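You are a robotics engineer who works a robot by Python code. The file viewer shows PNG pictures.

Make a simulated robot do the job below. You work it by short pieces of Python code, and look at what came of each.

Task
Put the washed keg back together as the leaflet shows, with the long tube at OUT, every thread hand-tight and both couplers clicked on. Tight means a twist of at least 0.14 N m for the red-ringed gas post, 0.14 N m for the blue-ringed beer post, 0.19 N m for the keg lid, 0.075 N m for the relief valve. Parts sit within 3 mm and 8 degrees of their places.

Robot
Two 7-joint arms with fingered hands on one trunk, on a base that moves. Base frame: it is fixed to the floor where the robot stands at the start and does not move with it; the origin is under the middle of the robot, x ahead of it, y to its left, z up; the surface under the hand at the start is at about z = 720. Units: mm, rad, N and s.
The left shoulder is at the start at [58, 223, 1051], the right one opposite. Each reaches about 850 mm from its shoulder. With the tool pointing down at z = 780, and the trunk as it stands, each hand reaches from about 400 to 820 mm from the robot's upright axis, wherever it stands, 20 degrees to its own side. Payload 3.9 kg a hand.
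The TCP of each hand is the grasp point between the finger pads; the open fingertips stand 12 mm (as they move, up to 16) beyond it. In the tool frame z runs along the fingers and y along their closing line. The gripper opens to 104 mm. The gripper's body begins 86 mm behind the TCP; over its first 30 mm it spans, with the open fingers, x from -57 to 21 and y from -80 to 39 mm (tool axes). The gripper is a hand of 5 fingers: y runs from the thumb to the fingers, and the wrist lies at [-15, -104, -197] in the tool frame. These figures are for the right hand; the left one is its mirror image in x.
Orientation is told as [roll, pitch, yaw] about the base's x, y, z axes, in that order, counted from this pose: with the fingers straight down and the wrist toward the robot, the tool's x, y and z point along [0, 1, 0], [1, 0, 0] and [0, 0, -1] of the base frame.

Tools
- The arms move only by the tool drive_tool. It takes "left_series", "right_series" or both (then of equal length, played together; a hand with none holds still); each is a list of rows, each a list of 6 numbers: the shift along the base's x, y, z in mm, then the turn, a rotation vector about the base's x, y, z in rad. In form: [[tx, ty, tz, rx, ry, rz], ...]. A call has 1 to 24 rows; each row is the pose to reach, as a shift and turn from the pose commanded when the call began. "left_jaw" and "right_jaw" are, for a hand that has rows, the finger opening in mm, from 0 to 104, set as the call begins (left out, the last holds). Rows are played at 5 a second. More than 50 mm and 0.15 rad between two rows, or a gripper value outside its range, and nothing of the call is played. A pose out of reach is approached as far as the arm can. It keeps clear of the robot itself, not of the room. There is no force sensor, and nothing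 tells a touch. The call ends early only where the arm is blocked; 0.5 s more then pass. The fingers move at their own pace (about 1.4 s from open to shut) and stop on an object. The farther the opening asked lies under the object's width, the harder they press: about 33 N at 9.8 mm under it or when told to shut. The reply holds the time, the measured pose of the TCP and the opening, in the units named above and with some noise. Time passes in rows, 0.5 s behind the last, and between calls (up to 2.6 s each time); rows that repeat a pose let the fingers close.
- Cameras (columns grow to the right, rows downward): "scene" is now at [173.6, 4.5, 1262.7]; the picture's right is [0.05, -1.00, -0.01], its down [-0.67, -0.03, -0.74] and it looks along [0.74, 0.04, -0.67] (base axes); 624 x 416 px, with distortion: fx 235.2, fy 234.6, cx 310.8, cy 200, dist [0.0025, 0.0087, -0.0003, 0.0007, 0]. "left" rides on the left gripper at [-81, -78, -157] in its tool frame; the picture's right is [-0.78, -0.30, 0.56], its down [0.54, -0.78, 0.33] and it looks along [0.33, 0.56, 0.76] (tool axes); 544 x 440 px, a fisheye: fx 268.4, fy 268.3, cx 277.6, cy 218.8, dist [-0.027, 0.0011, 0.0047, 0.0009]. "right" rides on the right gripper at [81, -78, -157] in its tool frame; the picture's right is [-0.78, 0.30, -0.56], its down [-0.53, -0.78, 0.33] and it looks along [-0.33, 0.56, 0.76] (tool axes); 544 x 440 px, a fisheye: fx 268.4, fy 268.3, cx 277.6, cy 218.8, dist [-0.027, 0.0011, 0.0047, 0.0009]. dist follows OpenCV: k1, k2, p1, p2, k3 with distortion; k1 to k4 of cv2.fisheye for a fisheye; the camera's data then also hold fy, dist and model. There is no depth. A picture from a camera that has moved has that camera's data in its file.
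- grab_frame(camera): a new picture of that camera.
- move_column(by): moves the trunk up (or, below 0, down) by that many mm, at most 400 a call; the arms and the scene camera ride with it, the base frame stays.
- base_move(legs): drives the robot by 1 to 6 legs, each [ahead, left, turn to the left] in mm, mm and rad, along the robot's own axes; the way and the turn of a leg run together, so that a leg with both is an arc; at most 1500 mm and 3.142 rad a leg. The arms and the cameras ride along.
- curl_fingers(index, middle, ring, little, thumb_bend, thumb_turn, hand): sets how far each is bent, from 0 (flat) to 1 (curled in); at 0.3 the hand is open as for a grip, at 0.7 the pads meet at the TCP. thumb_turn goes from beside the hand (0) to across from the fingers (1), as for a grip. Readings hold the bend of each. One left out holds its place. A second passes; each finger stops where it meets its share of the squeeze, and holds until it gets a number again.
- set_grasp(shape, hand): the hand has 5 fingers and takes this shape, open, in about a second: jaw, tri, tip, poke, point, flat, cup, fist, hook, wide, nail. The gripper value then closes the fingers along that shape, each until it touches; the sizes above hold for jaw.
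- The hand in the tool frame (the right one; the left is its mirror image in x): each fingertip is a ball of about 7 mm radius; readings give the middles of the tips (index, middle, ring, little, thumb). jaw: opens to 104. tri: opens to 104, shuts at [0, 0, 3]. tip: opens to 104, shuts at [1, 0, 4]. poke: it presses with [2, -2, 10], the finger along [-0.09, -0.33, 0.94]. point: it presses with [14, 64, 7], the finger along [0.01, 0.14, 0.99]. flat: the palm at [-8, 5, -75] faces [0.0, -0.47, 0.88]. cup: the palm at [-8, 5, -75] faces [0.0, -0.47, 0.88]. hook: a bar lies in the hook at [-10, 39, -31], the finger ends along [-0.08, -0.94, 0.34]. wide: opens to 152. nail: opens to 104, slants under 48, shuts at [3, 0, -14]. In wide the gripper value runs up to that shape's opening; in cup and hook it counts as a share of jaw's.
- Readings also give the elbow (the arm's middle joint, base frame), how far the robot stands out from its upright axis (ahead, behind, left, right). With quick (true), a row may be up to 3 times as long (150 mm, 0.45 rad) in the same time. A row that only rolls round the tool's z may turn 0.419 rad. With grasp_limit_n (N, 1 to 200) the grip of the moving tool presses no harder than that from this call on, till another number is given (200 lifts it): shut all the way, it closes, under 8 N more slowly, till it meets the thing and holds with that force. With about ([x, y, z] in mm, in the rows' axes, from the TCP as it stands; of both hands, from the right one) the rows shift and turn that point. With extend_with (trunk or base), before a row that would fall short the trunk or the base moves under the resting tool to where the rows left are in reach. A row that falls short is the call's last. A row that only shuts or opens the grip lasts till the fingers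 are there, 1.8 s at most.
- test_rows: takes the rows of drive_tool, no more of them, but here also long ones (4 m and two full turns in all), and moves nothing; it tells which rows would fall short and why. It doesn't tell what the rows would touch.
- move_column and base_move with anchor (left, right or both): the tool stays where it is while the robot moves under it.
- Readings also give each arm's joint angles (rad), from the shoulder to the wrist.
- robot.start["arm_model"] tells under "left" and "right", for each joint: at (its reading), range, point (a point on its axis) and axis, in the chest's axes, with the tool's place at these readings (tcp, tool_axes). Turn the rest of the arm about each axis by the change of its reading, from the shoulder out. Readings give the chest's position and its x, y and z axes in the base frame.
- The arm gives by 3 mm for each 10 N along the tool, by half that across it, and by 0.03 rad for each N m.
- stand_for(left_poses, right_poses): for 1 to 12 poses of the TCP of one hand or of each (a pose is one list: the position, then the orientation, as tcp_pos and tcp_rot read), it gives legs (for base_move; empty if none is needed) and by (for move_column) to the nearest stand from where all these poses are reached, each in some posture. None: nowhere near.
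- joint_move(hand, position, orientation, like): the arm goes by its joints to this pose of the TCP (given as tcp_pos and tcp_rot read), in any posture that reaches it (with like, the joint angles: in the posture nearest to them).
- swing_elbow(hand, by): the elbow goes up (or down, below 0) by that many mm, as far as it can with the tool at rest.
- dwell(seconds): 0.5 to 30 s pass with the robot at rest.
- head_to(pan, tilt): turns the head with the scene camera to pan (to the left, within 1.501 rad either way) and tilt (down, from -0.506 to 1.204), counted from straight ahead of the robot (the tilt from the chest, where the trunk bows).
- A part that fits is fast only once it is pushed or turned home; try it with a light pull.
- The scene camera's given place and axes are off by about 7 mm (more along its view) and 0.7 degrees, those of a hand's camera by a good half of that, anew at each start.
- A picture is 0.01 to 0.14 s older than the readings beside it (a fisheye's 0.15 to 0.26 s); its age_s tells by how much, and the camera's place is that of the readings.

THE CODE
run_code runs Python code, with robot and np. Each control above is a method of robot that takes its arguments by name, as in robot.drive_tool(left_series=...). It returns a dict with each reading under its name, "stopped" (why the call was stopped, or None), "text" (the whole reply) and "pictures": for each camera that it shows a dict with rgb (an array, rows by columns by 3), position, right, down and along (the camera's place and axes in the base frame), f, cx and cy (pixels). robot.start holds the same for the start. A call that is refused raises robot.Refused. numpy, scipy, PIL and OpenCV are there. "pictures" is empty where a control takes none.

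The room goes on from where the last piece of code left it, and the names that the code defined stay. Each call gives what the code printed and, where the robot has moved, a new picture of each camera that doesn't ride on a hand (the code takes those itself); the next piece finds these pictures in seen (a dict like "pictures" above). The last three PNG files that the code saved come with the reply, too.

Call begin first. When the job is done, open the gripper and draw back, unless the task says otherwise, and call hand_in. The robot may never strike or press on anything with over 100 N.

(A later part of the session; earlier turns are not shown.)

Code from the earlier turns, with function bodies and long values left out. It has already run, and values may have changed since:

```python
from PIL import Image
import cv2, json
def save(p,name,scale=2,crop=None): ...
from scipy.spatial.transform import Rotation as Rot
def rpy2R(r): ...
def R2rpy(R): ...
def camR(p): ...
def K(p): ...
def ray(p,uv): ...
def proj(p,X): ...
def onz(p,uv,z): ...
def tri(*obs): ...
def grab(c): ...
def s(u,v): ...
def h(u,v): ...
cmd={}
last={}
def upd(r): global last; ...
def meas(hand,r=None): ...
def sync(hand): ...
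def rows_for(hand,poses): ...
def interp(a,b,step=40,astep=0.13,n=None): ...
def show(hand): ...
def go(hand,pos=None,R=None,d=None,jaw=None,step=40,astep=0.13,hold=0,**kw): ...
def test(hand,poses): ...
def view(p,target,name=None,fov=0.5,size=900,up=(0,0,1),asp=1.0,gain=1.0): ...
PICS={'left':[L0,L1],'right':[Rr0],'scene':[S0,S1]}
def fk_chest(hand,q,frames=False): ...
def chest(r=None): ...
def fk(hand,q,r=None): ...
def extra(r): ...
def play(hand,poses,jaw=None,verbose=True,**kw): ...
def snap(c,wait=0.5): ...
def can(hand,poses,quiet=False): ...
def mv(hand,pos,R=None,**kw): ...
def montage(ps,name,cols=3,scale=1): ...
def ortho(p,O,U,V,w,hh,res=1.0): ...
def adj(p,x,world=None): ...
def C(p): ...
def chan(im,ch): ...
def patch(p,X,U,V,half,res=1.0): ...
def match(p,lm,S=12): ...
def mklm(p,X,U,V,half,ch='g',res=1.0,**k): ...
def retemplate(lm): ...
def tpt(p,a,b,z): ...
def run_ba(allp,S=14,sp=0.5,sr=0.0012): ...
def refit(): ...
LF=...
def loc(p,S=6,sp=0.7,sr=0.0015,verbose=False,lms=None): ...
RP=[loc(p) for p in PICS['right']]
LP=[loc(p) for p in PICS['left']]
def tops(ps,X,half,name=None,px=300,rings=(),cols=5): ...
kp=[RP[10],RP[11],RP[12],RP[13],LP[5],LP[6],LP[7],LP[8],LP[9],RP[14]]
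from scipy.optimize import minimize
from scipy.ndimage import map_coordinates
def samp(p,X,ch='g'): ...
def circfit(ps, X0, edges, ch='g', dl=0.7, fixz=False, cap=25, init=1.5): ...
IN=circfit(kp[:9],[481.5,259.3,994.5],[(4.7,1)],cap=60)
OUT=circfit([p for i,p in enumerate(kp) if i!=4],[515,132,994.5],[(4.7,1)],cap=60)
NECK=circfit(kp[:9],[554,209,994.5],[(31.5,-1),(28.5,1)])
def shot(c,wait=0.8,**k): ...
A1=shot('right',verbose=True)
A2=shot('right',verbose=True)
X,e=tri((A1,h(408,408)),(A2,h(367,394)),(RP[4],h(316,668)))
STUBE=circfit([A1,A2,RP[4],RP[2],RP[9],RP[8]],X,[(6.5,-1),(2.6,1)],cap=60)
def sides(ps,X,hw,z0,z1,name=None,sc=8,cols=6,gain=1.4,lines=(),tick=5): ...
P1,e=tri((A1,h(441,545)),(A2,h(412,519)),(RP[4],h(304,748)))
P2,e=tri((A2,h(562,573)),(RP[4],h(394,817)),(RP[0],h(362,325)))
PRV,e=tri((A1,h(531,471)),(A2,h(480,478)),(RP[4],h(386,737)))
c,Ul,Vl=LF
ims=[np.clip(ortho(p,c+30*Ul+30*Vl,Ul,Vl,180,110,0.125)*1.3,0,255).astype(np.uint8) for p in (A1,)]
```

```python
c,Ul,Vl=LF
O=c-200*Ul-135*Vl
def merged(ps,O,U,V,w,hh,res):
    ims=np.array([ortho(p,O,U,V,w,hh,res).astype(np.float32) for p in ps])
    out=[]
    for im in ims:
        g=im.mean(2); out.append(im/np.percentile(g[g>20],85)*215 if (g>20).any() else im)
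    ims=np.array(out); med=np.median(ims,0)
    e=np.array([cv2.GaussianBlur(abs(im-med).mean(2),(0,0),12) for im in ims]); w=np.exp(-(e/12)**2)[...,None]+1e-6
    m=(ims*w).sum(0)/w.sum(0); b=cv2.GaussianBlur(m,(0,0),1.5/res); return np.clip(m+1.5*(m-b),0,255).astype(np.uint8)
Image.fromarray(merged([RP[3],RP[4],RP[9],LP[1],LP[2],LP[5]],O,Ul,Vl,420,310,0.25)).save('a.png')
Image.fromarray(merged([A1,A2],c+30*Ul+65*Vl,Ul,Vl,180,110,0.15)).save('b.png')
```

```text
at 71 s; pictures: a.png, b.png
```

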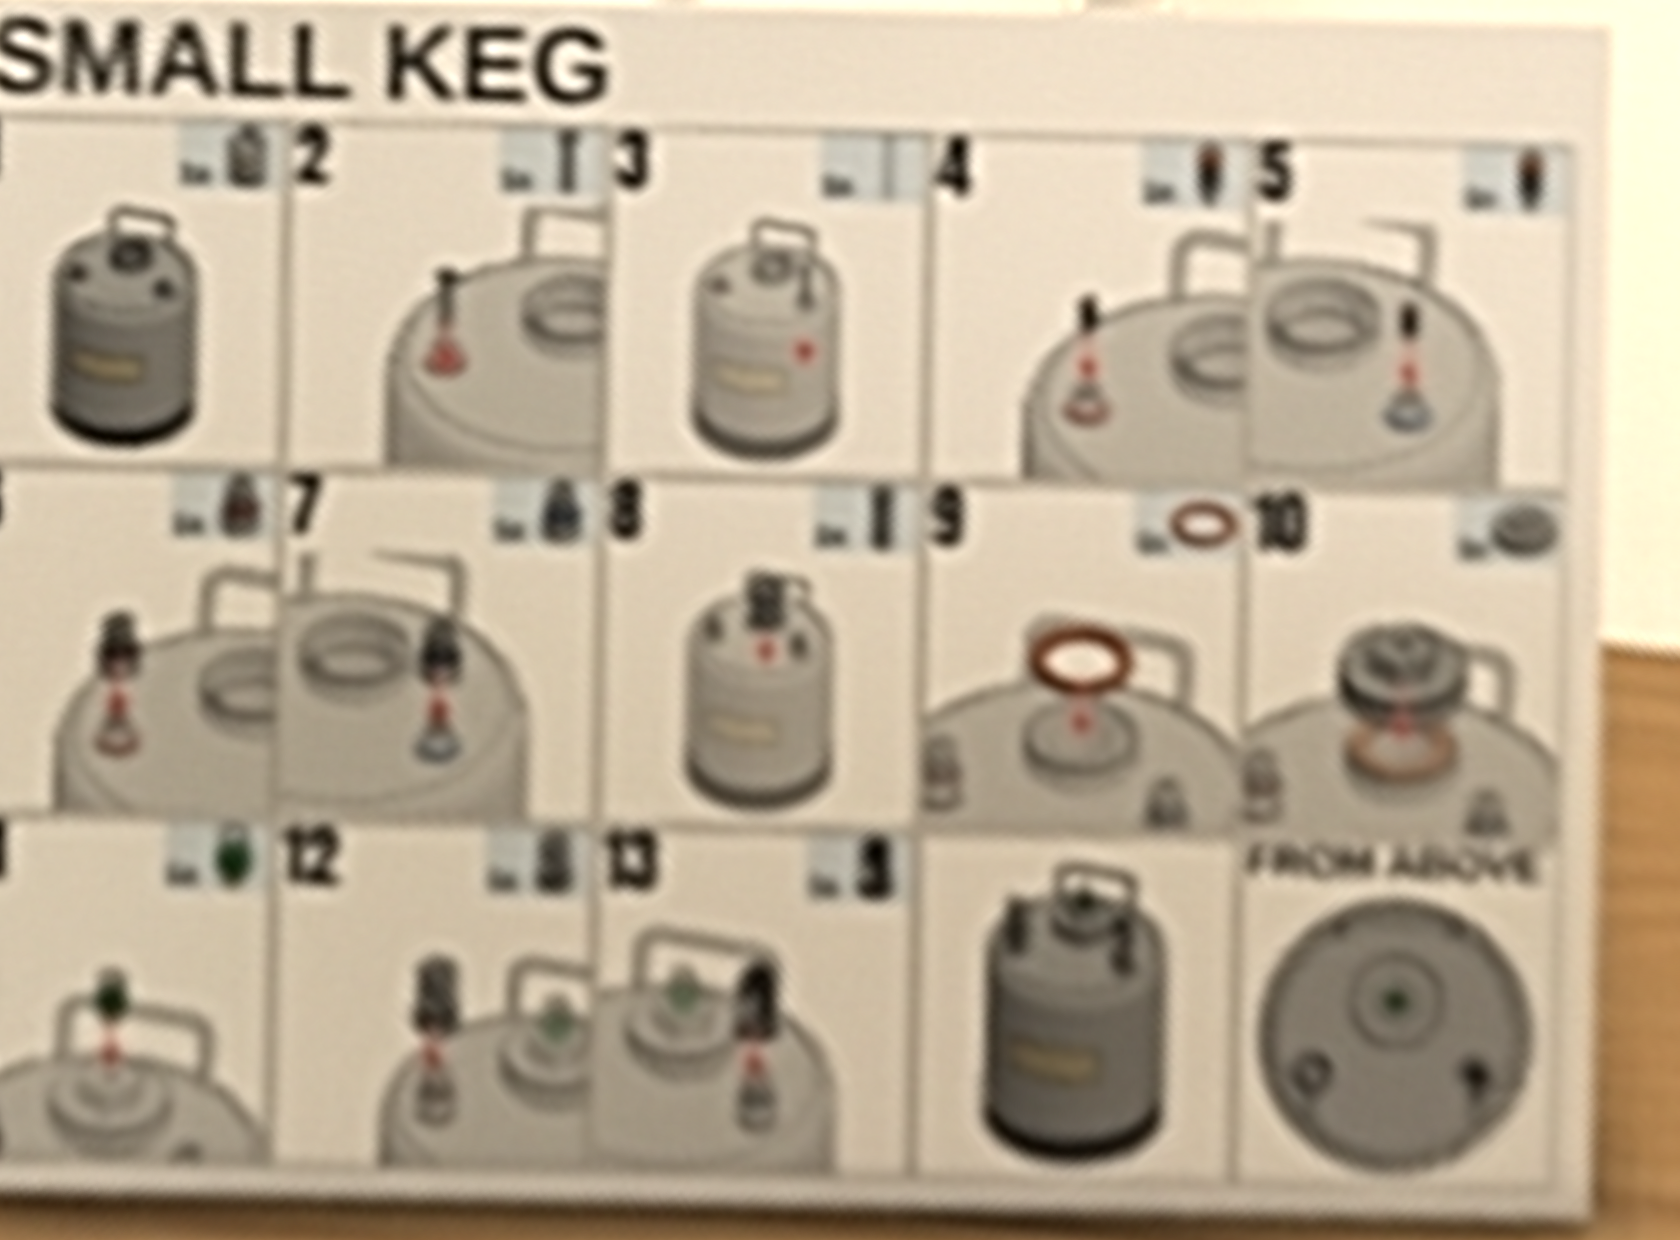

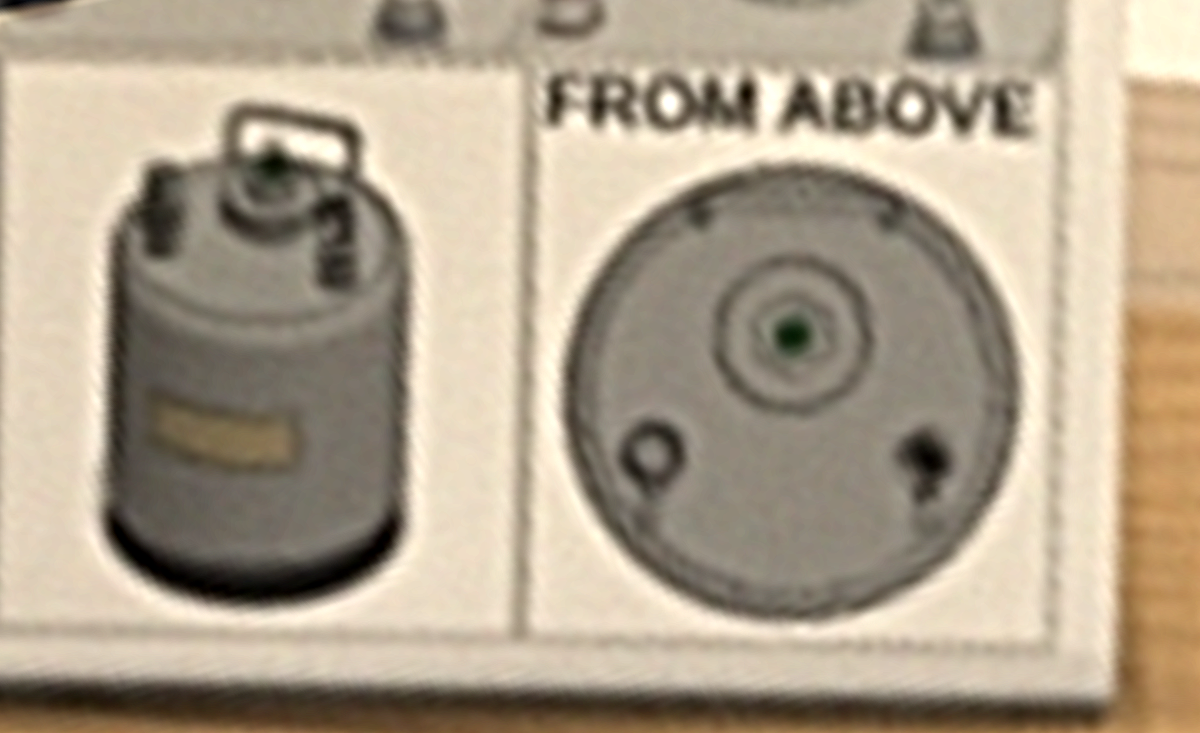

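```python
mv('right',[620,-70,900],[0,0,0]); mv('right',[480,0,1080],[0,0,0.0])
for sh in ['tri','tip']:
    r=upd(robot.set_grasp(shape=sh,hand='right')); print(sh,extra(r),last['right_fingertips'],last['right_bend'])
    for j in (40,20,10,0):
        go('right',jaw=j,hold=5,verbose=False); print(j,last['right_finger_gap'],last['right_fingertips'],last['right_bend'])
    globals()['T_'+sh]=(shot('right'),C(grab('scene')))
montage([T_tri[0],T_tip[0]],'a.png',2,1.6)
```

```text
right t=72.2 pos [620.  -69.4 897.6] rpy [0.001, 0.003, 0.004] err [ 0.   0.6 -2.4] rerr [0.001, 0.003, 0.004] gap 103.8 q [ 2.04  0.42 -1.87  1.54  1.24 -1.14  1.24]
right t=73.9 pos [ 481.1    1.2 1078.2] rpy [-0.003, 0.001, 0.001] err [ 1.1  1.2 -1.8] rerr [-0.003, 0.001, 0.001] gap 103.8 q [ 2.38  0.33 -1.63  1.73  1.57 -1.51  1.4 ]
tri [] [[8.8, 58.1, 3.1], [-9.6, 59.5, 4.2], [-25.5, -6.9, -52.8], [-36.3, -9.3, -56.5], [0.1, -60.4, 1.9]] [0.31, 0.3, 0.94, 0.93, 0.3, 0.97]
40 39.9 [[9.4, 27.1, 4.3], [-8.2, 26.5, 3.7], [-24.6, -6.4, -54.5], [-36.3, -7.8, -62.6], [0.1, -28.2, 3.4]] [0.54, 0.55, 0.95, 0.96, 0.55, 1.0]
20 20.3 [[8.2, 16.9, 3.5], [-7.8, 16.8, 3.8], [-24.6, -6.4, -54.5], [-36.3, -7.8, -62.6], [0.5, -18.1, 3.1]] [0.62, 0.62, 0.95, 0.96, 0.62, 1.0]
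10 9.6 [[8.6, 11.8, 4.5], [-9.1, 12.3, 3.8], [-24.9, -7.3, -55.9], [-36.3, -7.8, -62.6], [-0.1, -13.5, 3.7]] [0.65, 0.66, 0.95, 0.96, 0.66, 1.0]
0 0.1 [[9.2, 2.8, 4.2], [-8.8, 0.8, 1.7], [-24.3, -5.8, -63.8], [-36.9, -6.2, -69.0], [0.2, 1.3, 0.8]] [0.7, 0.72, 1.0, 1.0, 0.74, 1.0]
tip [] [[2.8, 54.5, 3.6], [-9.6, -3.5, -46.0], [-24.5, -6.2, -59.0], [-37.5, -6.8, -65.0], [-0.6, -53.6, 3.3]] [0.32, 0.92, 0.97, 0.99, 0.35, 0.99]
40 41.3 [[-0.1, 27.1, 3.5], [-8.9, -3.8, -46.5], [-25.3, -7.1, -54.9], [-36.4, -7.9, -60.6], [0.2, -27.5, 2.7]] [0.54, 0.93, 0.95, 0.96, 0.54, 1.0]
20 20.0 [[0.2, 16.6, 3.7], [-8.9, -3.8, -46.5], [-25.3, -7.1, -54.9], [-36.3, -7.6, -62.1], [0.7, -18.5, 2.6]] [0.62, 0.93, 0.95, 0.96, 0.63, 1.0]
10 10.8 [[1.2, 12.3, 3.8], [-8.9, -3.8, -46.5], [-24.6, -6.4, -56.1], [-36.3, -7.6, -62.1], [0.5, -12.6, 2.6]] [0.66, 0.93, 0.95, 0.96, 0.66, 1.0]
0 0.0 [[5.6, -18.6, -5.3], [-9.5, 0.6, -53.4], [-25.2, -4.9, -63.6], [-36.5, -5.8, -68.9], [-4.4, 10.2, -2.6]] [0.77, 0.97, 1.0, 1.0, 0.8, 1.0]
at 95 s; pictures: scene, a.png
```

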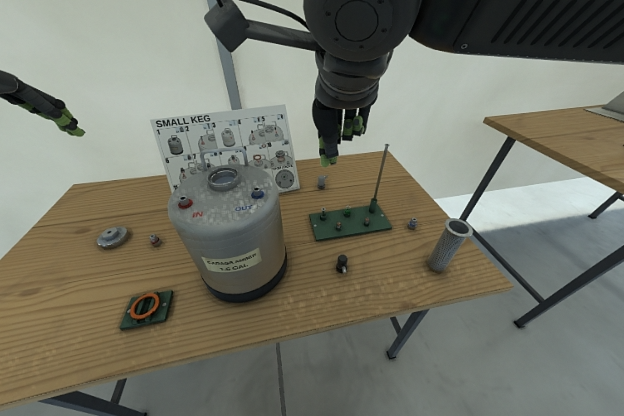

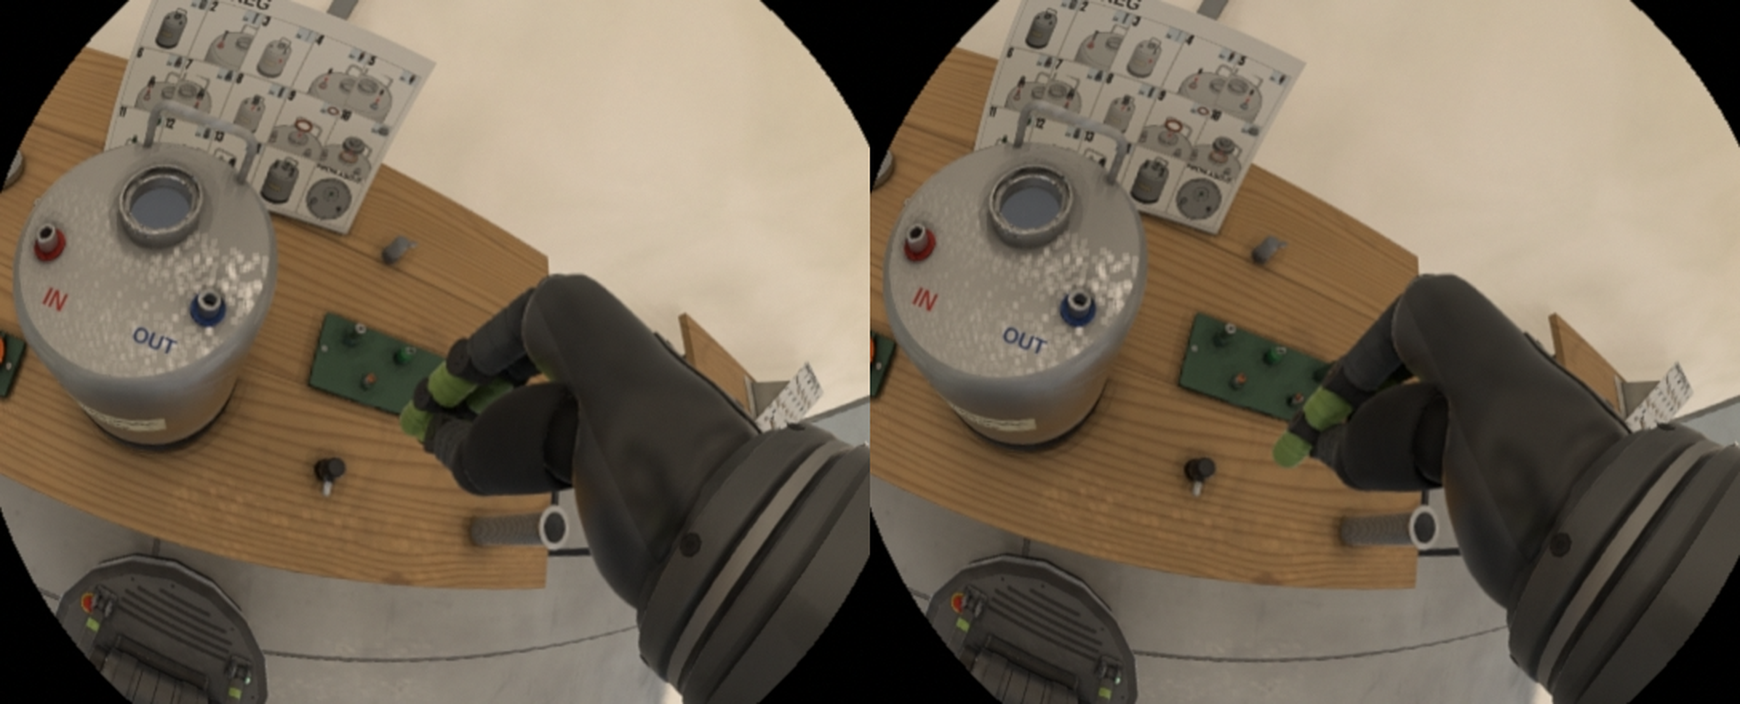

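```python
go('right',jaw=12,hold=5)
MOUNT={}
for hand,ps in (('right',RP+[A1,A2]),('left',LP)):
    ts=[];rs=[];tr=[]
    for p in ps:
        if hand+'_tcp_pos' not in p['read']: continue
        P,R=meas(hand,p['read']); ts.append((p['position']-P)@R); rs.append(R.T@camR(p))
    ts=np.array(ts); rr=Rot.from_matrix(np.array(rs)); m=rr.mean()
    MOUNT[hand]=(ts.mean(0),m.as_matrix()); print(hand,len(ts),ts.mean(0),ts.std(0),(rr*m.inv()).as_rotvec().std(0)*1000)
def toolpose(p):
    t,M=MOUNT[p['cam']]; R=camR(p)@M.T; return p['position']-R@t,R
for yaw in (0,0.3,0.6,0.9,1.2):
    print(yaw,can('right',[([482,259,1040],[0,0,yaw]),([482,259,1000],[0,0,yaw])]))
for yaw in (0,0.4,0.8):
    print('long',yaw,can('right',[([515,131,1100],[0,0,yaw]),([515,131,1260],[0,0,yaw])]))
```

```text
right t=97.2 pos [ 480.8    1.3 1078.9] rpy [-0.001, 0.003, 0.001] err [ 0.8  1.3 -1.1] rerr [-0.001, 0.003, 0.001] gap 11.2 q [ 2.38  0.33 -1.63  1.73  1.57 -1.51  1.4 ]
right 12 [  77.37  -76.4  -160.06] [0.61 0.55 0.79] [1.02 1.06 1.19]
left 8 [ -75.87  -75.15 -152.14] [0.78 0.71 0.93] [1.35 1.1  1.58]
right hand would fall short: row 1, 2 (row 1: the arm would meet the robot's body; short by 53.0 mm and 0.0 rad; no clear posture reaches the last pose from here; it does with the base 71.0 mm ahead and 71.0 to the left; it does with the tool turned by [0.262, 0.0, 0.0] rad about the base axes; with extend_with the robot looks for a place from which the rows are in reach)
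0 False
right hand would fall short: row 1, 2 (row 1: the arm would meet the robot's body; short by 25.0 mm and 0.035 rad; the last pose is in reach with the trunk moved by 50.0 mm; with extend_with the robot looks for a place from which the rows are in reach)
0.3 False
0.6 True
0.9 True
1.2 True
right hand would fall short: row 2 (row 2: the arm would meet the robot's body; short by 40.0 mm and 0.0 rad; the last pose is in reach with the trunk moved by 150.0 mm; with extend_with the robot looks for a place from which the rows are in reach)
long 0 False
long 0.4 True
long 0.8 True
at 97 s; pictures: scene
```

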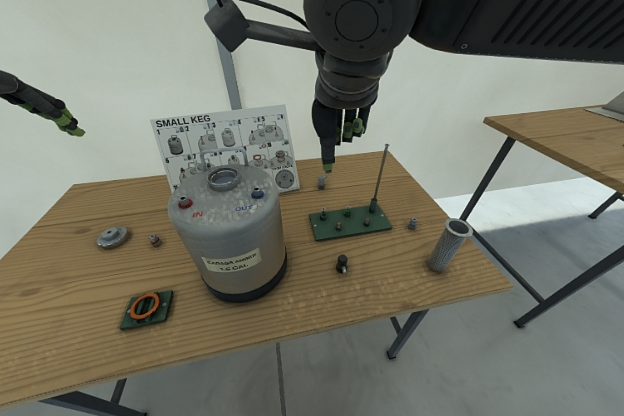

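```python
def campose(hand,cam,rpy):
    R=rpy2R(rpy); return np.array(cam,float)-R@MOUNT[hand][0],R
def predict(hand,P,R):
    t,M=MOUNT[hand]; Rc=R@M; q=dict(PICS[hand][0]); q.update(position=P+R@t,right=Rc[:,0],down=Rc[:,1],along=Rc[:,2]); return q
for cam,rpy in [([450,470,1050],[0,-1.2,-1.0]),([450,470,1050],[0,-1.2,-0.8]),([470,470,1050],[0,-1.0,-1.1]),([470,470,1060],[0,-1.3,-1.2])]:
    P,R=campose('left',cam,rpy); q=predict('left',P,R); print(P,'wrist',P+R@[15,-104,-197],'thumb',P+R@[0,-60,2],proj(q,IN),proj(q,OUT),can('left',[(P,R)]))
```

```text
[ 605.17  368.75 1064.92] wrist [ 498.23  563.07 1039.37] thumb [ 594.43  385.48 1008.27] [516.16 228.27] [494.51 208.07] True
[ 622.19  401.6  1064.92] wrist [ 478.77  570.8  1039.37] thumb [ 608.34  415.86 1008.27] [559.68 199.12] [537.24 177.35] True
[ 614.1   354.13 1031.04] wrist [ 526.79  558.75 1049.96] thumb [600.16 381.52 979.47] [486.99 185.02] [456.83 169.51] True
[ 601.12  342.12 1091.72] wrist [ 536.23  550.4  1044.2 ] thumb [ 596.    355.28 1033.37] [511.8  278.56] [481.01 260.15] True
at 97 s; pictures: scene
```

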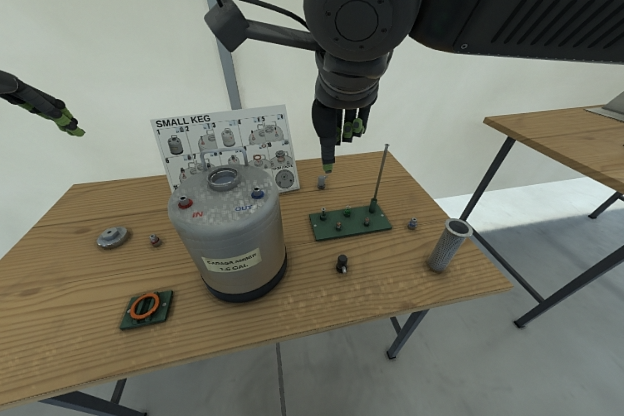

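```python
upd(robot.set_grasp(shape='fist',hand='left'))
OBS_IN=campose('left',[450,470,1060],[0,-1.25,-1.25]); print(OBS_IN[0])
mv('left',*OBS_IN)
mv('right',[482,200,1080],[0,0,0.7]); mv('right',[482,259,1040],[0,0,0.7])
B1=shot('left',verbose=True); B2=shot('right',0,verbose=True)
montage([B1,B2],'a.png',2,1.6)
P,R=toolpose(B2); print(P,R2rpy(R),last['right_fingertips'])
sides([B1,B2],P,40,980,1110,'b.png',sc=7,cols=2);
```

```text
[ 575.    334.42 1083.35]
left t=101.8 pos [ 572.4  335.4 1084.4] rpy [0.006, -1.256, -1.254] err [-2.6   0.98  1.05] rerr [-0.005, -0.004, 0.002] gap 0.0 q [ 1.15  0.95 -0.48  1.07  2.81 -1.33 -1.31]
right t=103.5 pos [ 481.7  201.2 1079.1] rpy [-0.001, 0.002, 0.702] err [-0.3  1.2 -0.9] rerr [-0.002, 0.001, 0.002] gap 11.2 q [ 2.23 -0.11 -1.48  1.21  1.62 -1.26  0.71]
right t=104.4 pos [ 482.7  259.2 1037.2] rpy [0.001, 0.004, 0.696] err [ 0.7  0.2 -2.8] rerr [-0.002, 0.004, -0.004] gap 11.2 q [ 2.19 -0.28 -1.53  1.05  1.58 -1.2   0.73]
loc left 24 [ 0.77 -0.67  0.12] [-1.83  0.15 -0.08] med px 0.094
loc right 24 [-0.98  0.1  -0.53] [-0.53 -0.9  -1.75] med px 0.101
[ 483.38  259.12 1038.35] [ 0.  -0.   0.7] [[0.4, 12.6, 4.1], [-8.5, -4.5, -47.8], [-25.3, -7.3, -55.4], [-36.5, -8.4, -62.4], [0.3, -14.2, 3.2]]
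at 105 s; pictures: scene, a.png, b.png
```

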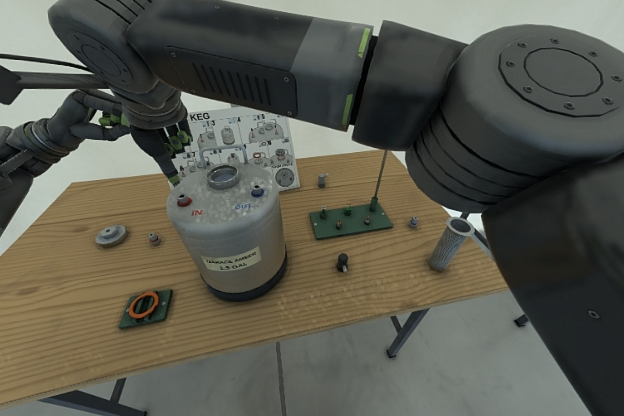

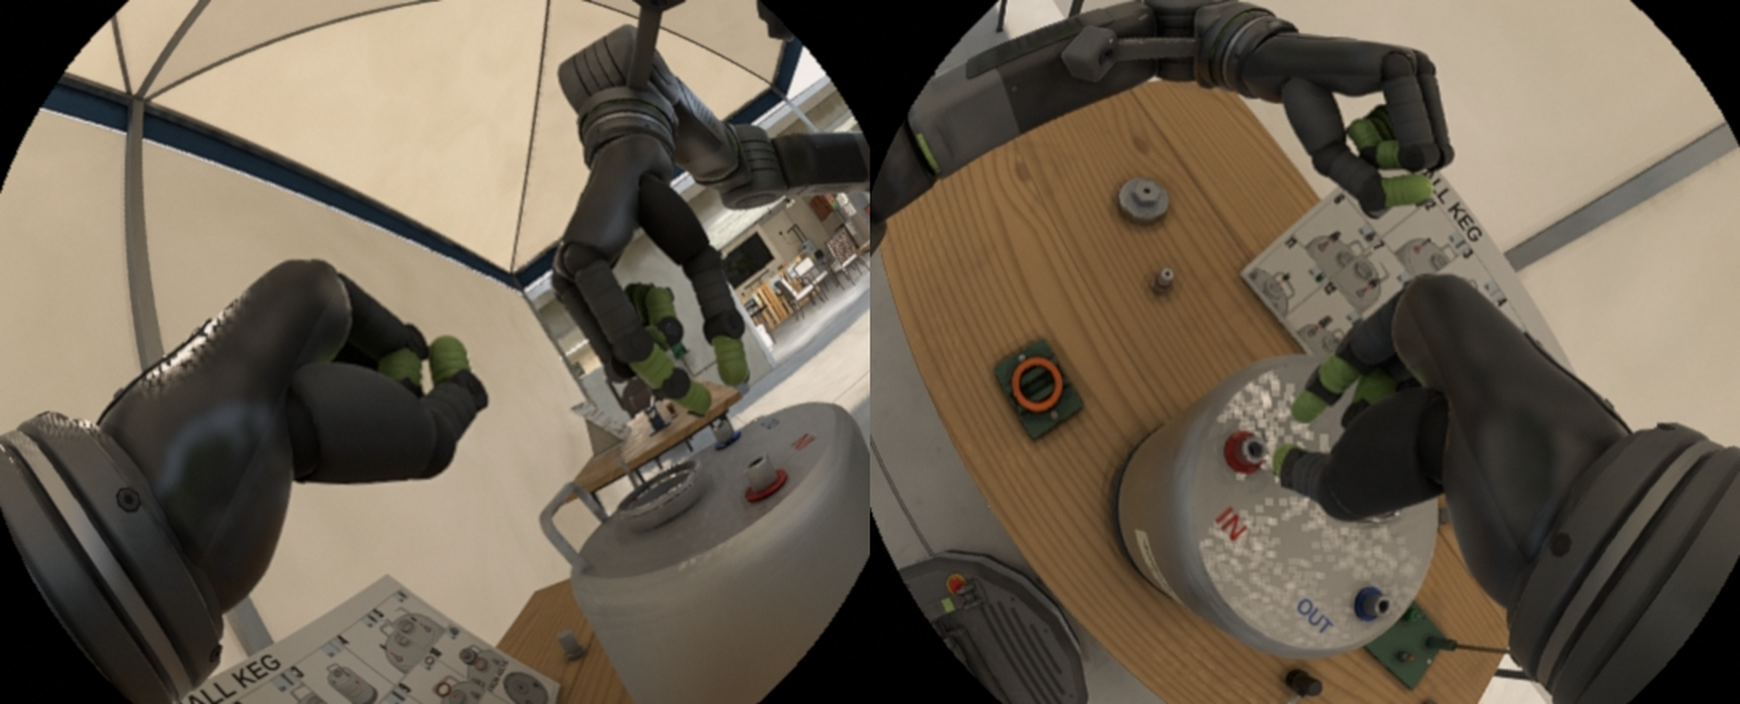

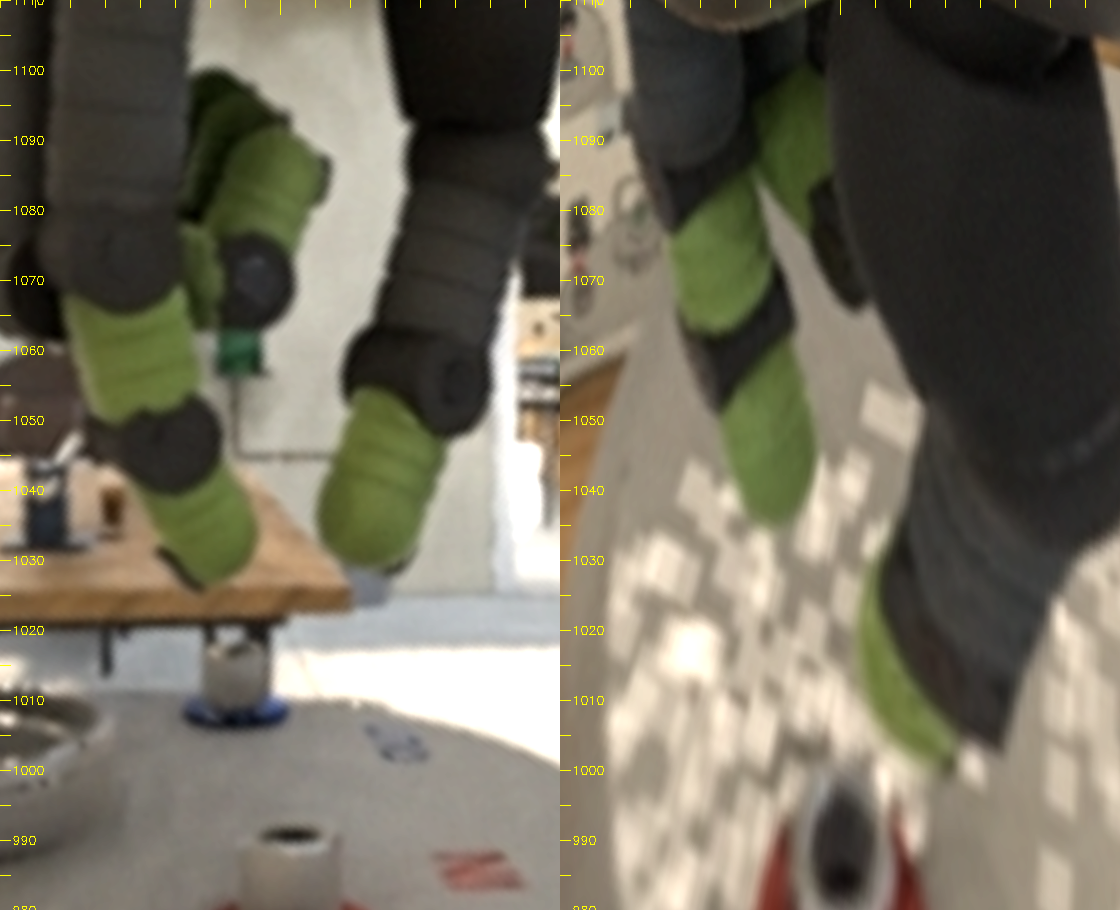

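```python
def zoom(p,X,half=30,px=600,gain=1.4,up=(0,0,1)):
    d=np.linalg.norm(np.array(X)-p['position']); v=view(p,X,fov=2*np.arctan(half/d),size=px,gain=gain,up=up); v['rgb']=v['rgb'].copy(); return v
def dline(v,P,col=(0,255,255),closed=False,dot=False):
    uv=proj(v,np.array(P,float))
    if dot:
        for a in uv: cv2.circle(v['rgb'],(int(round(a[0]*16)),int(round(a[1]*16))),12,col,-1,cv2.LINE_AA,4)
    else: cv2.polylines(v['rgb'],[np.round(uv*16).astype(np.int32)],closed,col,1,cv2.LINE_AA,4)
def basis(ax):
    ax=np.array(ax,float); ax/=np.linalg.norm(ax); u=np.cross(ax,[0.3,0.9,0.1]); u/=np.linalg.norm(u); return u,np.cross(ax,u)
def dcirc(v,c,r,ax=(0,0,1),col=(0,255,255),n=36):
    u,w=basis(ax); a=np.linspace(0,2*np.pi,n,endpoint=False)[:,None]; dline(v,np.array(c)+r*(np.cos(a)*u+np.sin(a)*w),col,True,True)
def dball(v,c,r,col=(255,0,255)): dcirc(v,c,r,np.array(c)-v['position'],col)
def dcyl(v,a,b,r,col=(0,255,255)):
    a=np.array(a,float);b=np.array(b,float); n=np.cross(b-a,a-v['position']); n/=np.linalg.norm(n); t=np.linspace(0,1,max(3,int(np.linalg.norm(b-a)/1.2)))[:,None]
    for sg in(1,-1): dline(v,a+(b-a)*t+sg*r*n,col,dot=True)
    dcirc(v,a,r,b-a,col); dcirc(v,b,r,b-a,col)
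def tips(p,hand=None):
    P,R=toolpose(p); return P+np.array(p['read'][p['cam']+'_fingertips'])@R.T
vs=[zoom(p,P-[0,0,20],42,800) for p in (B1,B2)]
for v in vs:
    for t in tips(B2)[[0,4]]: dball(v,t,7)
    dcirc(v,IN,4.5); dcirc(v,IN,7.2)
montage(vs,'a.png',2)
def servo(hand,P,R,tol=0.35,n=4,rot=True,verbose=True):
    P=np.array(P,float); R=rpy2R(R) if np.shape(R)==(3,) else R
    for i in range(n+1):
        p=shot(hand,0.6); Pt,Rt=toolpose(p); e=P-Pt; er=Rot.from_matrix(R@Rt.T).as_rotvec()
        if verbose: print('servo',i,'nlm',p['nlm'],'e',e,'er',er*1000)
        if (np.linalg.norm(e)<tol and (not rot or np.linalg.norm(er)<0.004)) or i==n: return p
        go(hand,cmd[hand][0]+e,Rot.from_rotvec(er*(rot and np.linalg.norm(er)>0.003)).as_matrix()@cmd[hand][1],verbose=False)
servo('right',[482.3,259.1,1040],[0,0,0.7],n=5);
```

```text
servo 0 nlm 24 e [-1.14  0.01  1.64] er [-1.96  1.41  2.97]
servo 1 nlm 22 e [ 0.21 -0.28  0.11] er [-0.14  0.2  -5.78]
servo 2 nlm 24 e [ 0.7   0.2  -0.66] er [ 0.82 -1.38  3.39]
servo 3 nlm 24 e [-0.26 -0.4   0.18] er [ 0.88 -1.36  3.15]
servo 4 nlm 24 e [-0.22 -0.38  0.06] er [ 0.95 -1.33  3.22]
servo 5 nlm 23 e [-0.92  0.53  0.74] er [ 1.18  6.94 -5.73]
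at 111 s; pictures: scene, a.png
```

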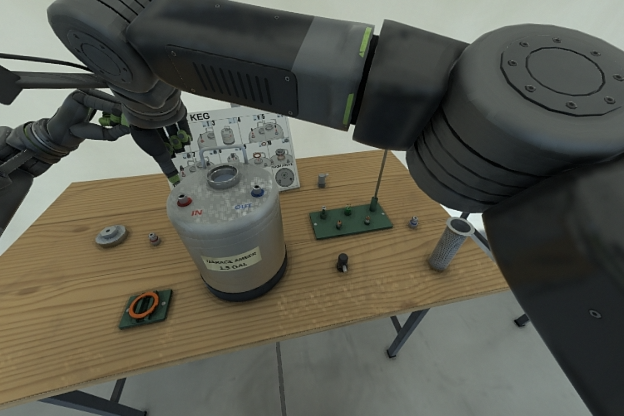

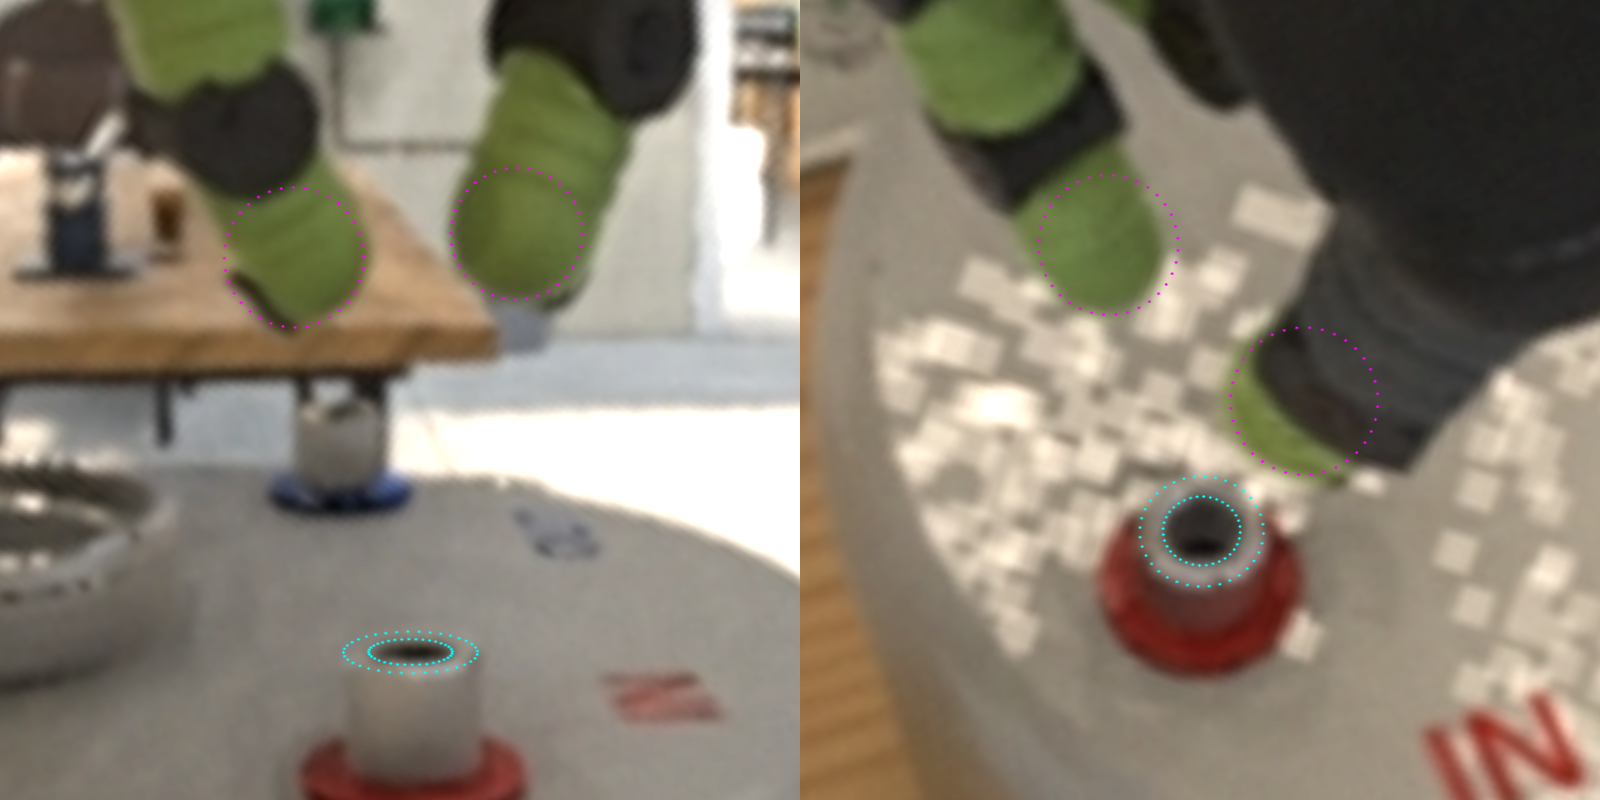

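```python
mv('right',[490,230,1080],[0,0,0.7],jaw=32); mv('right',[620,20,1060],[0,0,0.5]); mv('right',[698,1,800],[0,0,0.5])
D1=shot('right',verbose=True); P,R=toolpose(D1); print(P,last['right_fingertips'])
STUBE=circfit([A1,A2,D1,RP[4],RP[2],RP[9],RP[8]],STUBE,[(6.8,-1),(2.6,1)],cap=60)
v=zoom(D1,P-[0,0,20],50,900)
for t in tips(D1)[[0,4]]: dball(v,t,7)
dcirc(v,STUBE,6.8)
montage([v],'a.png',1); save(D1,'b.png',2)
```

```text
right t=111.9 pos [ 491.2  229.7 1078.5] rpy [0.002, -0.006, 0.699] err [ 1.2 -0.3 -1.5] rerr [0.005, -0.003, -0.001] gap 30.9 q [ 2.22 -0.21 -1.48  1.06  1.61 -1.26  0.67]
right t=114.5 pos [ 621.1   18.8 1058.5] rpy [0.003, -0.003, 0.505] err [ 1.1 -1.2 -1.5] rerr [0.004, -0.001, 0.005] gap 31.4 q [ 2.12  0.23 -1.55  1.17  1.59 -1.23  0.49]
right t=116.3 pos [699.5   0.9 800.2] rpy [0.005, -0.001, 0.505] err [ 1.5 -0.1  0.2] rerr [0.005, 0.002, 0.005] gap 31.4 q [ 1.66  0.16 -1.67  0.92  1.39 -0.82  0.35]
loc right 23 [-0.4   0.54 -0.19] [-0.79  0.62  0.32] med px 0.078
[698.4    1.04 799.77] [[-0.3, 23.4, 4.1], [-8.5, -4.5, -47.8], [-25.3, -7.3, -55.4], [-36.5, -8.4, -62.4], [-0.5, -24.7, 2.6]]
circ [698.76   0.5  772.77   6.83   2.62] score 0.389
at 117 s; pictures: scene, a.png, b.png
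```

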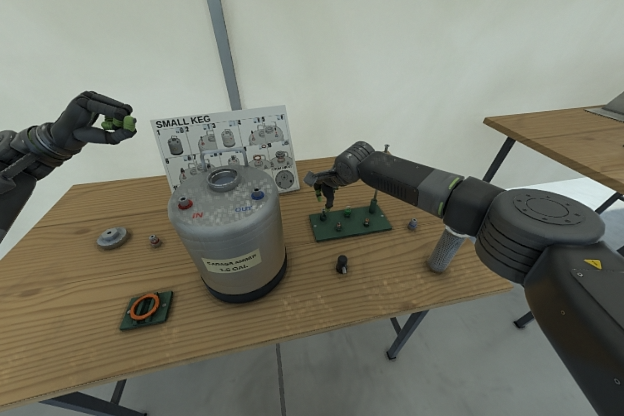

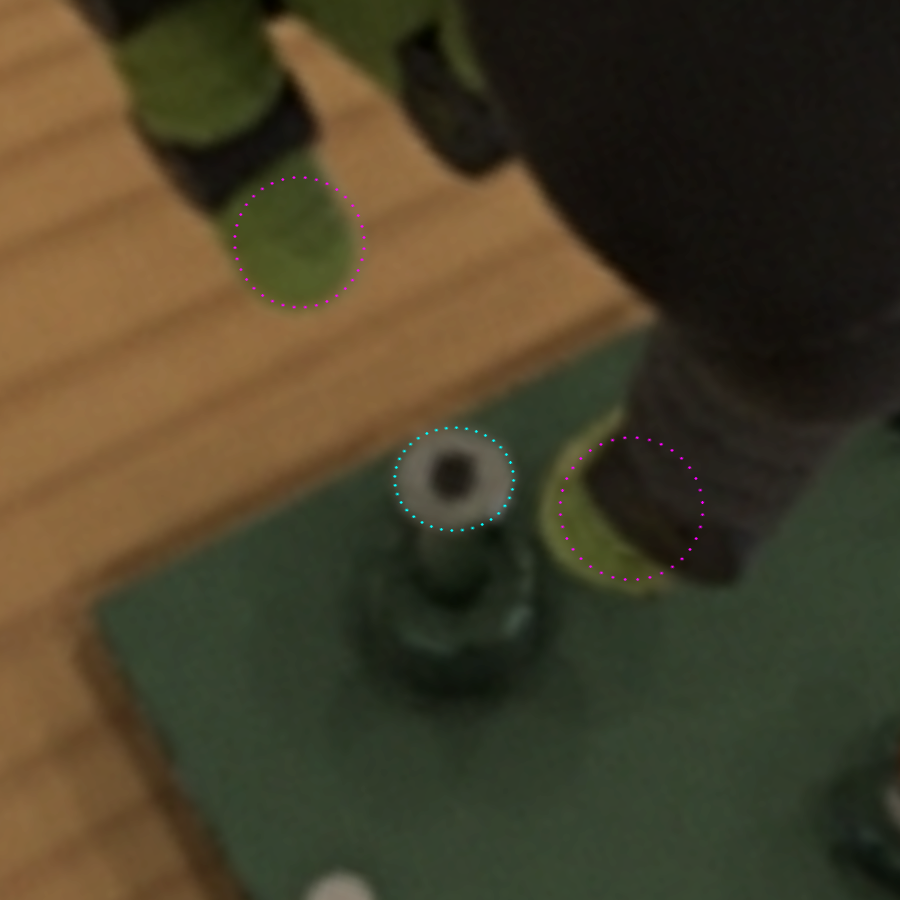

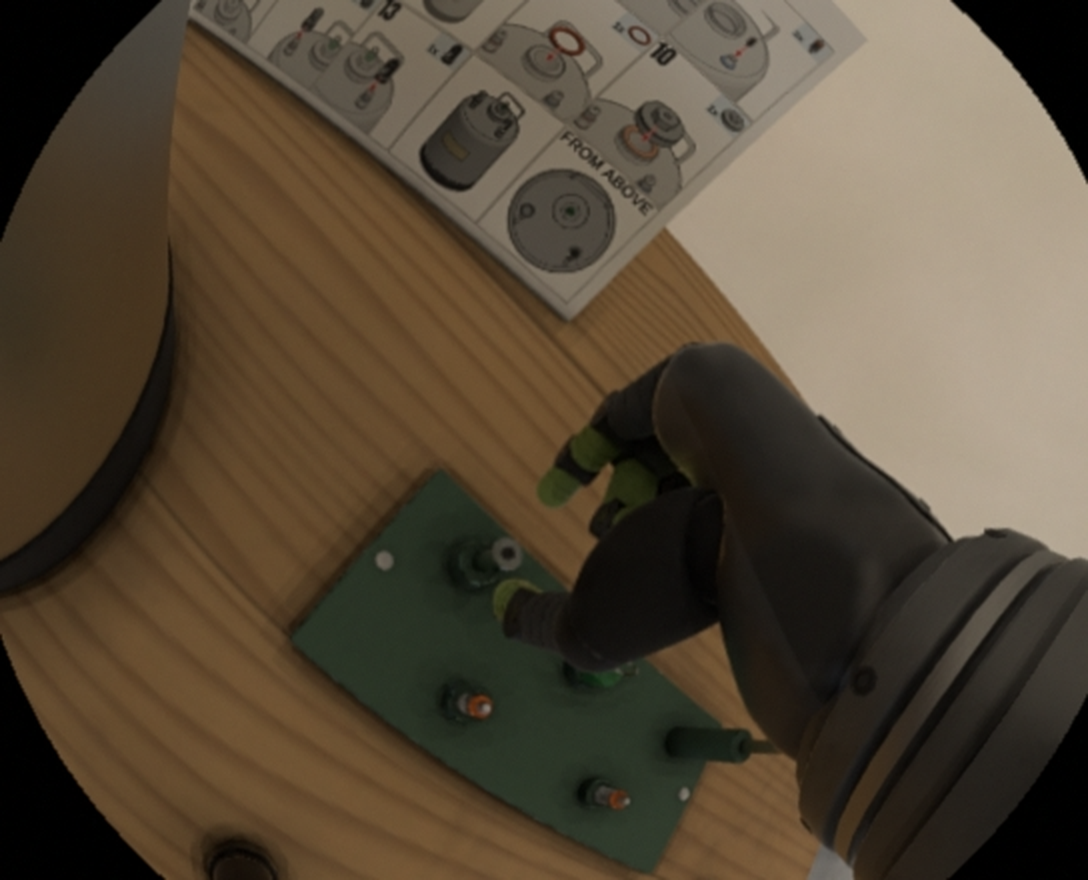

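```python
print(last['right_elbow'])
PC=np.array([1.8,-0.4,3.4])
Rg=rpy2R([0,0,0.5]); Pg=np.r_[STUBE[:2],760.5]-Rg@PC
go('right',d=Pg-P+[0,0,12],step=10); go('right',d=[0,0,-12],step=6)
p=servo('right',Pg,Rg,rot=False,n=3)
go('right',jaw=16,hold=3)
D2=shot('right'); v=zoom(D2,Pg,30,700)
for t in tips(D2)[[0,4]]: dball(v,t,7)
dcyl(v,STUBE,STUBE-[0,0,24],4)
print(toolpose(D2)[0]-Pg,last['right_fingertips'])
montage([v],'a.png',1)
```

```text
[382.5, -256.6, 1034.7]
right t=118.9 pos [701.2   0.4 775.4] rpy [0.005, -0.003, 0.505] err [ 1.62  1.33 -0.73] rerr [0.006, -0.0, 0.005] gap 31.4 q [ 1.65  0.16 -1.72  0.9   1.4  -0.77  0.34]
right t=119.6 pos [699.    0.7 763.2] rpy [0.005, -0.003, 0.505] err [-0.58  1.63 -0.93] rerr [0.006, -0.0, 0.005] gap 31.4 q [ 1.63  0.15 -1.72  0.89  1.39 -0.75  0.35]
servo 0 nlm 15 e [ 0.65 -1.48 -0.38] er [-4.38 -0.14 -4.02]
servo 1 nlm 14 e [-0.04  0.03  0.32] er [-4.69 -0.98 -4.03]
right t=122.8 pos [700.8  -0.6 763.3] rpy [0.003, -0.003, 0.505] err [ 0.57  1.81 -0.45] rerr [0.004, -0.001, 0.005] gap 15.3 q [ 1.63  0.15 -1.72  0.88  1.4  -0.75  0.34]
[ 0.09  0.09 -0.22] [[-0.1, 14.9, 3.5], [-8.5, -4.5, -47.8], [-24.6, -6.9, -56.5], [-35.9, -8.0, -62.2], [0.0, -15.8, 2.6]]
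at 124 s; pictures: scene, a.png
```

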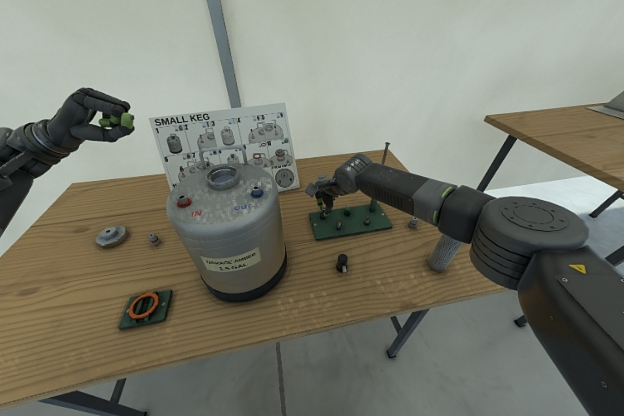

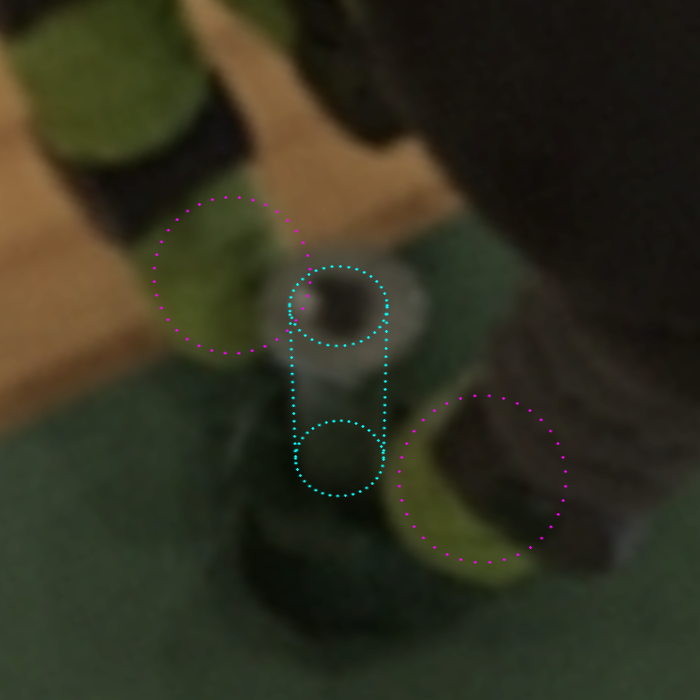

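```python
def grip(hand,n,jaw=0,hold=8):
    go(hand,jaw=jaw,hold=hold,grasp_limit_n=n,verbose=False); print('gap',last[hand+'_finger_gap'],last[hand+'_fingertips'],last[hand+'_bend'])
grip('right',6)
D3=shot('right'); v=zoom(D3,Pg,30,700,gain=2)
go('right',d=[0,0,6],step=3); D4=shot('right'); v2=zoom(D4,Pg+[0,0,6],30,700,gain=2)
print(last['right_finger_gap'],last['right_fingertips'])
montage([v,v2],'a.png',2)
```

```text
gap 1.9 [[1.9, 8.2, 4.1], [-8.8, -2.0, -57.9], [-25.3, -5.1, -65.1], [-36.8, -5.8, -69.9], [0.2, -10.1, 3.3]] [0.67, 1.0, 1.0, 1.0, 0.68, 1.0]
right t=127.9 pos [699.8  -2.  769.4] rpy [0.003, -0.003, 0.505] err [-0.43  0.41 -0.35] rerr [0.004, -0.001, 0.005] gap 2.6 q [ 1.64  0.16 -1.72  0.9   1.4  -0.76  0.34]
3.2 [[1.9, 8.2, 4.1], [-8.8, -2.0, -57.9], [-25.1, -4.4, -65.3], [-36.8, -5.8, -69.9], [-0.7, -10.2, 1.8]]
at 129 s; pictures: scene, a.png
```

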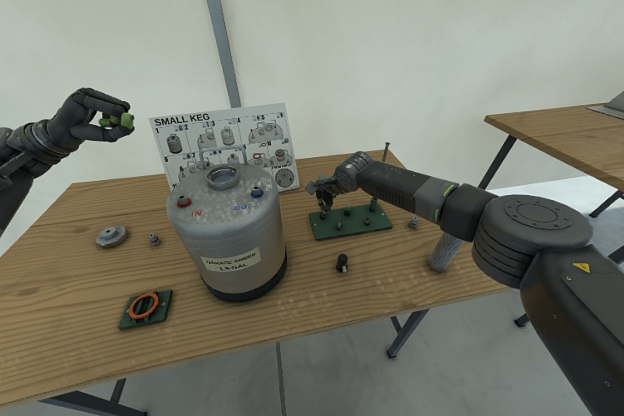

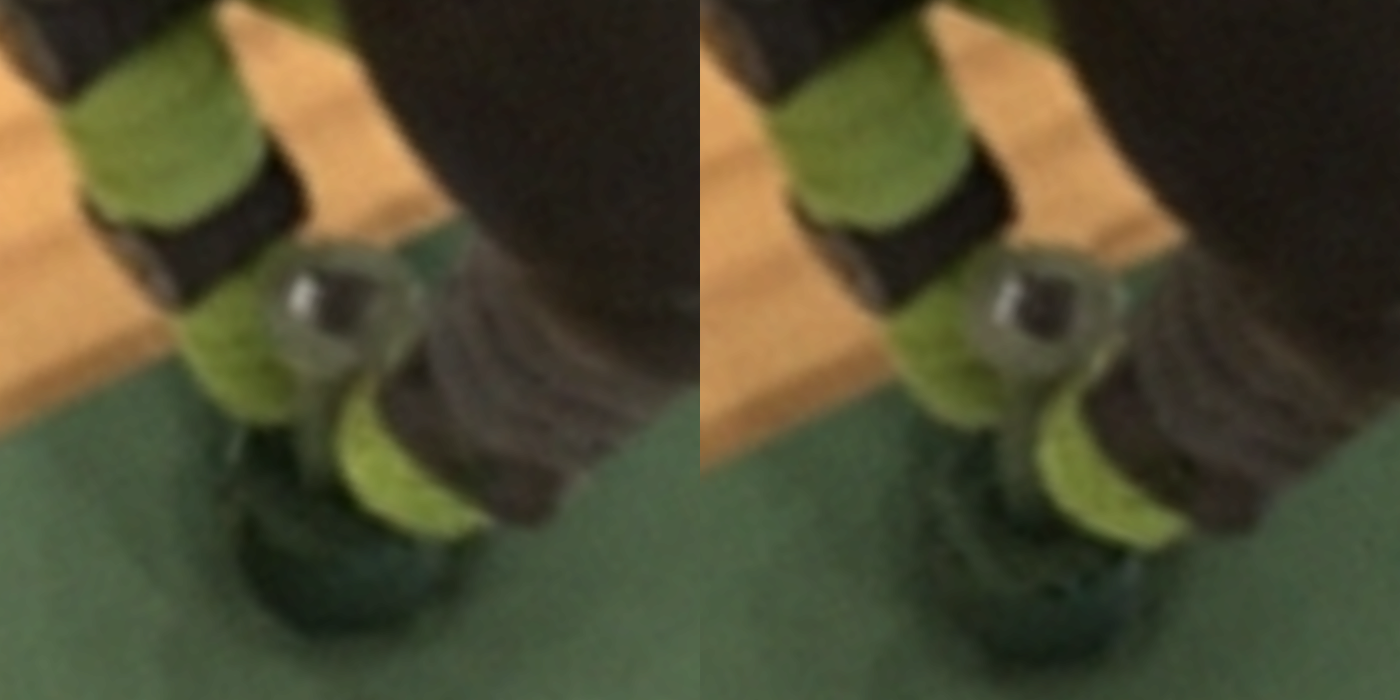

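```python
go('right',d=[0,0,40],step=6); D5=shot('right'); v=zoom(D5,toolpose(D5)[0],30,700,gain=2)
print(last['right_finger_gap'],last['right_fingertips'])
montage([v],'a.png',1)
```

```text
right t=130.6 pos [700.6  -1.7 808.7] rpy [0.003, -0.003, 0.505] err [ 0.37  0.71 -1.05] rerr [0.004, -0.001, 0.005] gap 5.4 q [ 1.7   0.18 -1.68  0.93  1.41 -0.83  0.35]
5.4 [[1.6, 8.8, 4.0], [-8.8, -2.0, -57.9], [-25.1, -4.4, -65.3], [-36.8, -5.8, -69.9], [1.3, -10.4, 3.2]]
at 131 s; pictures: scene, a.png
```

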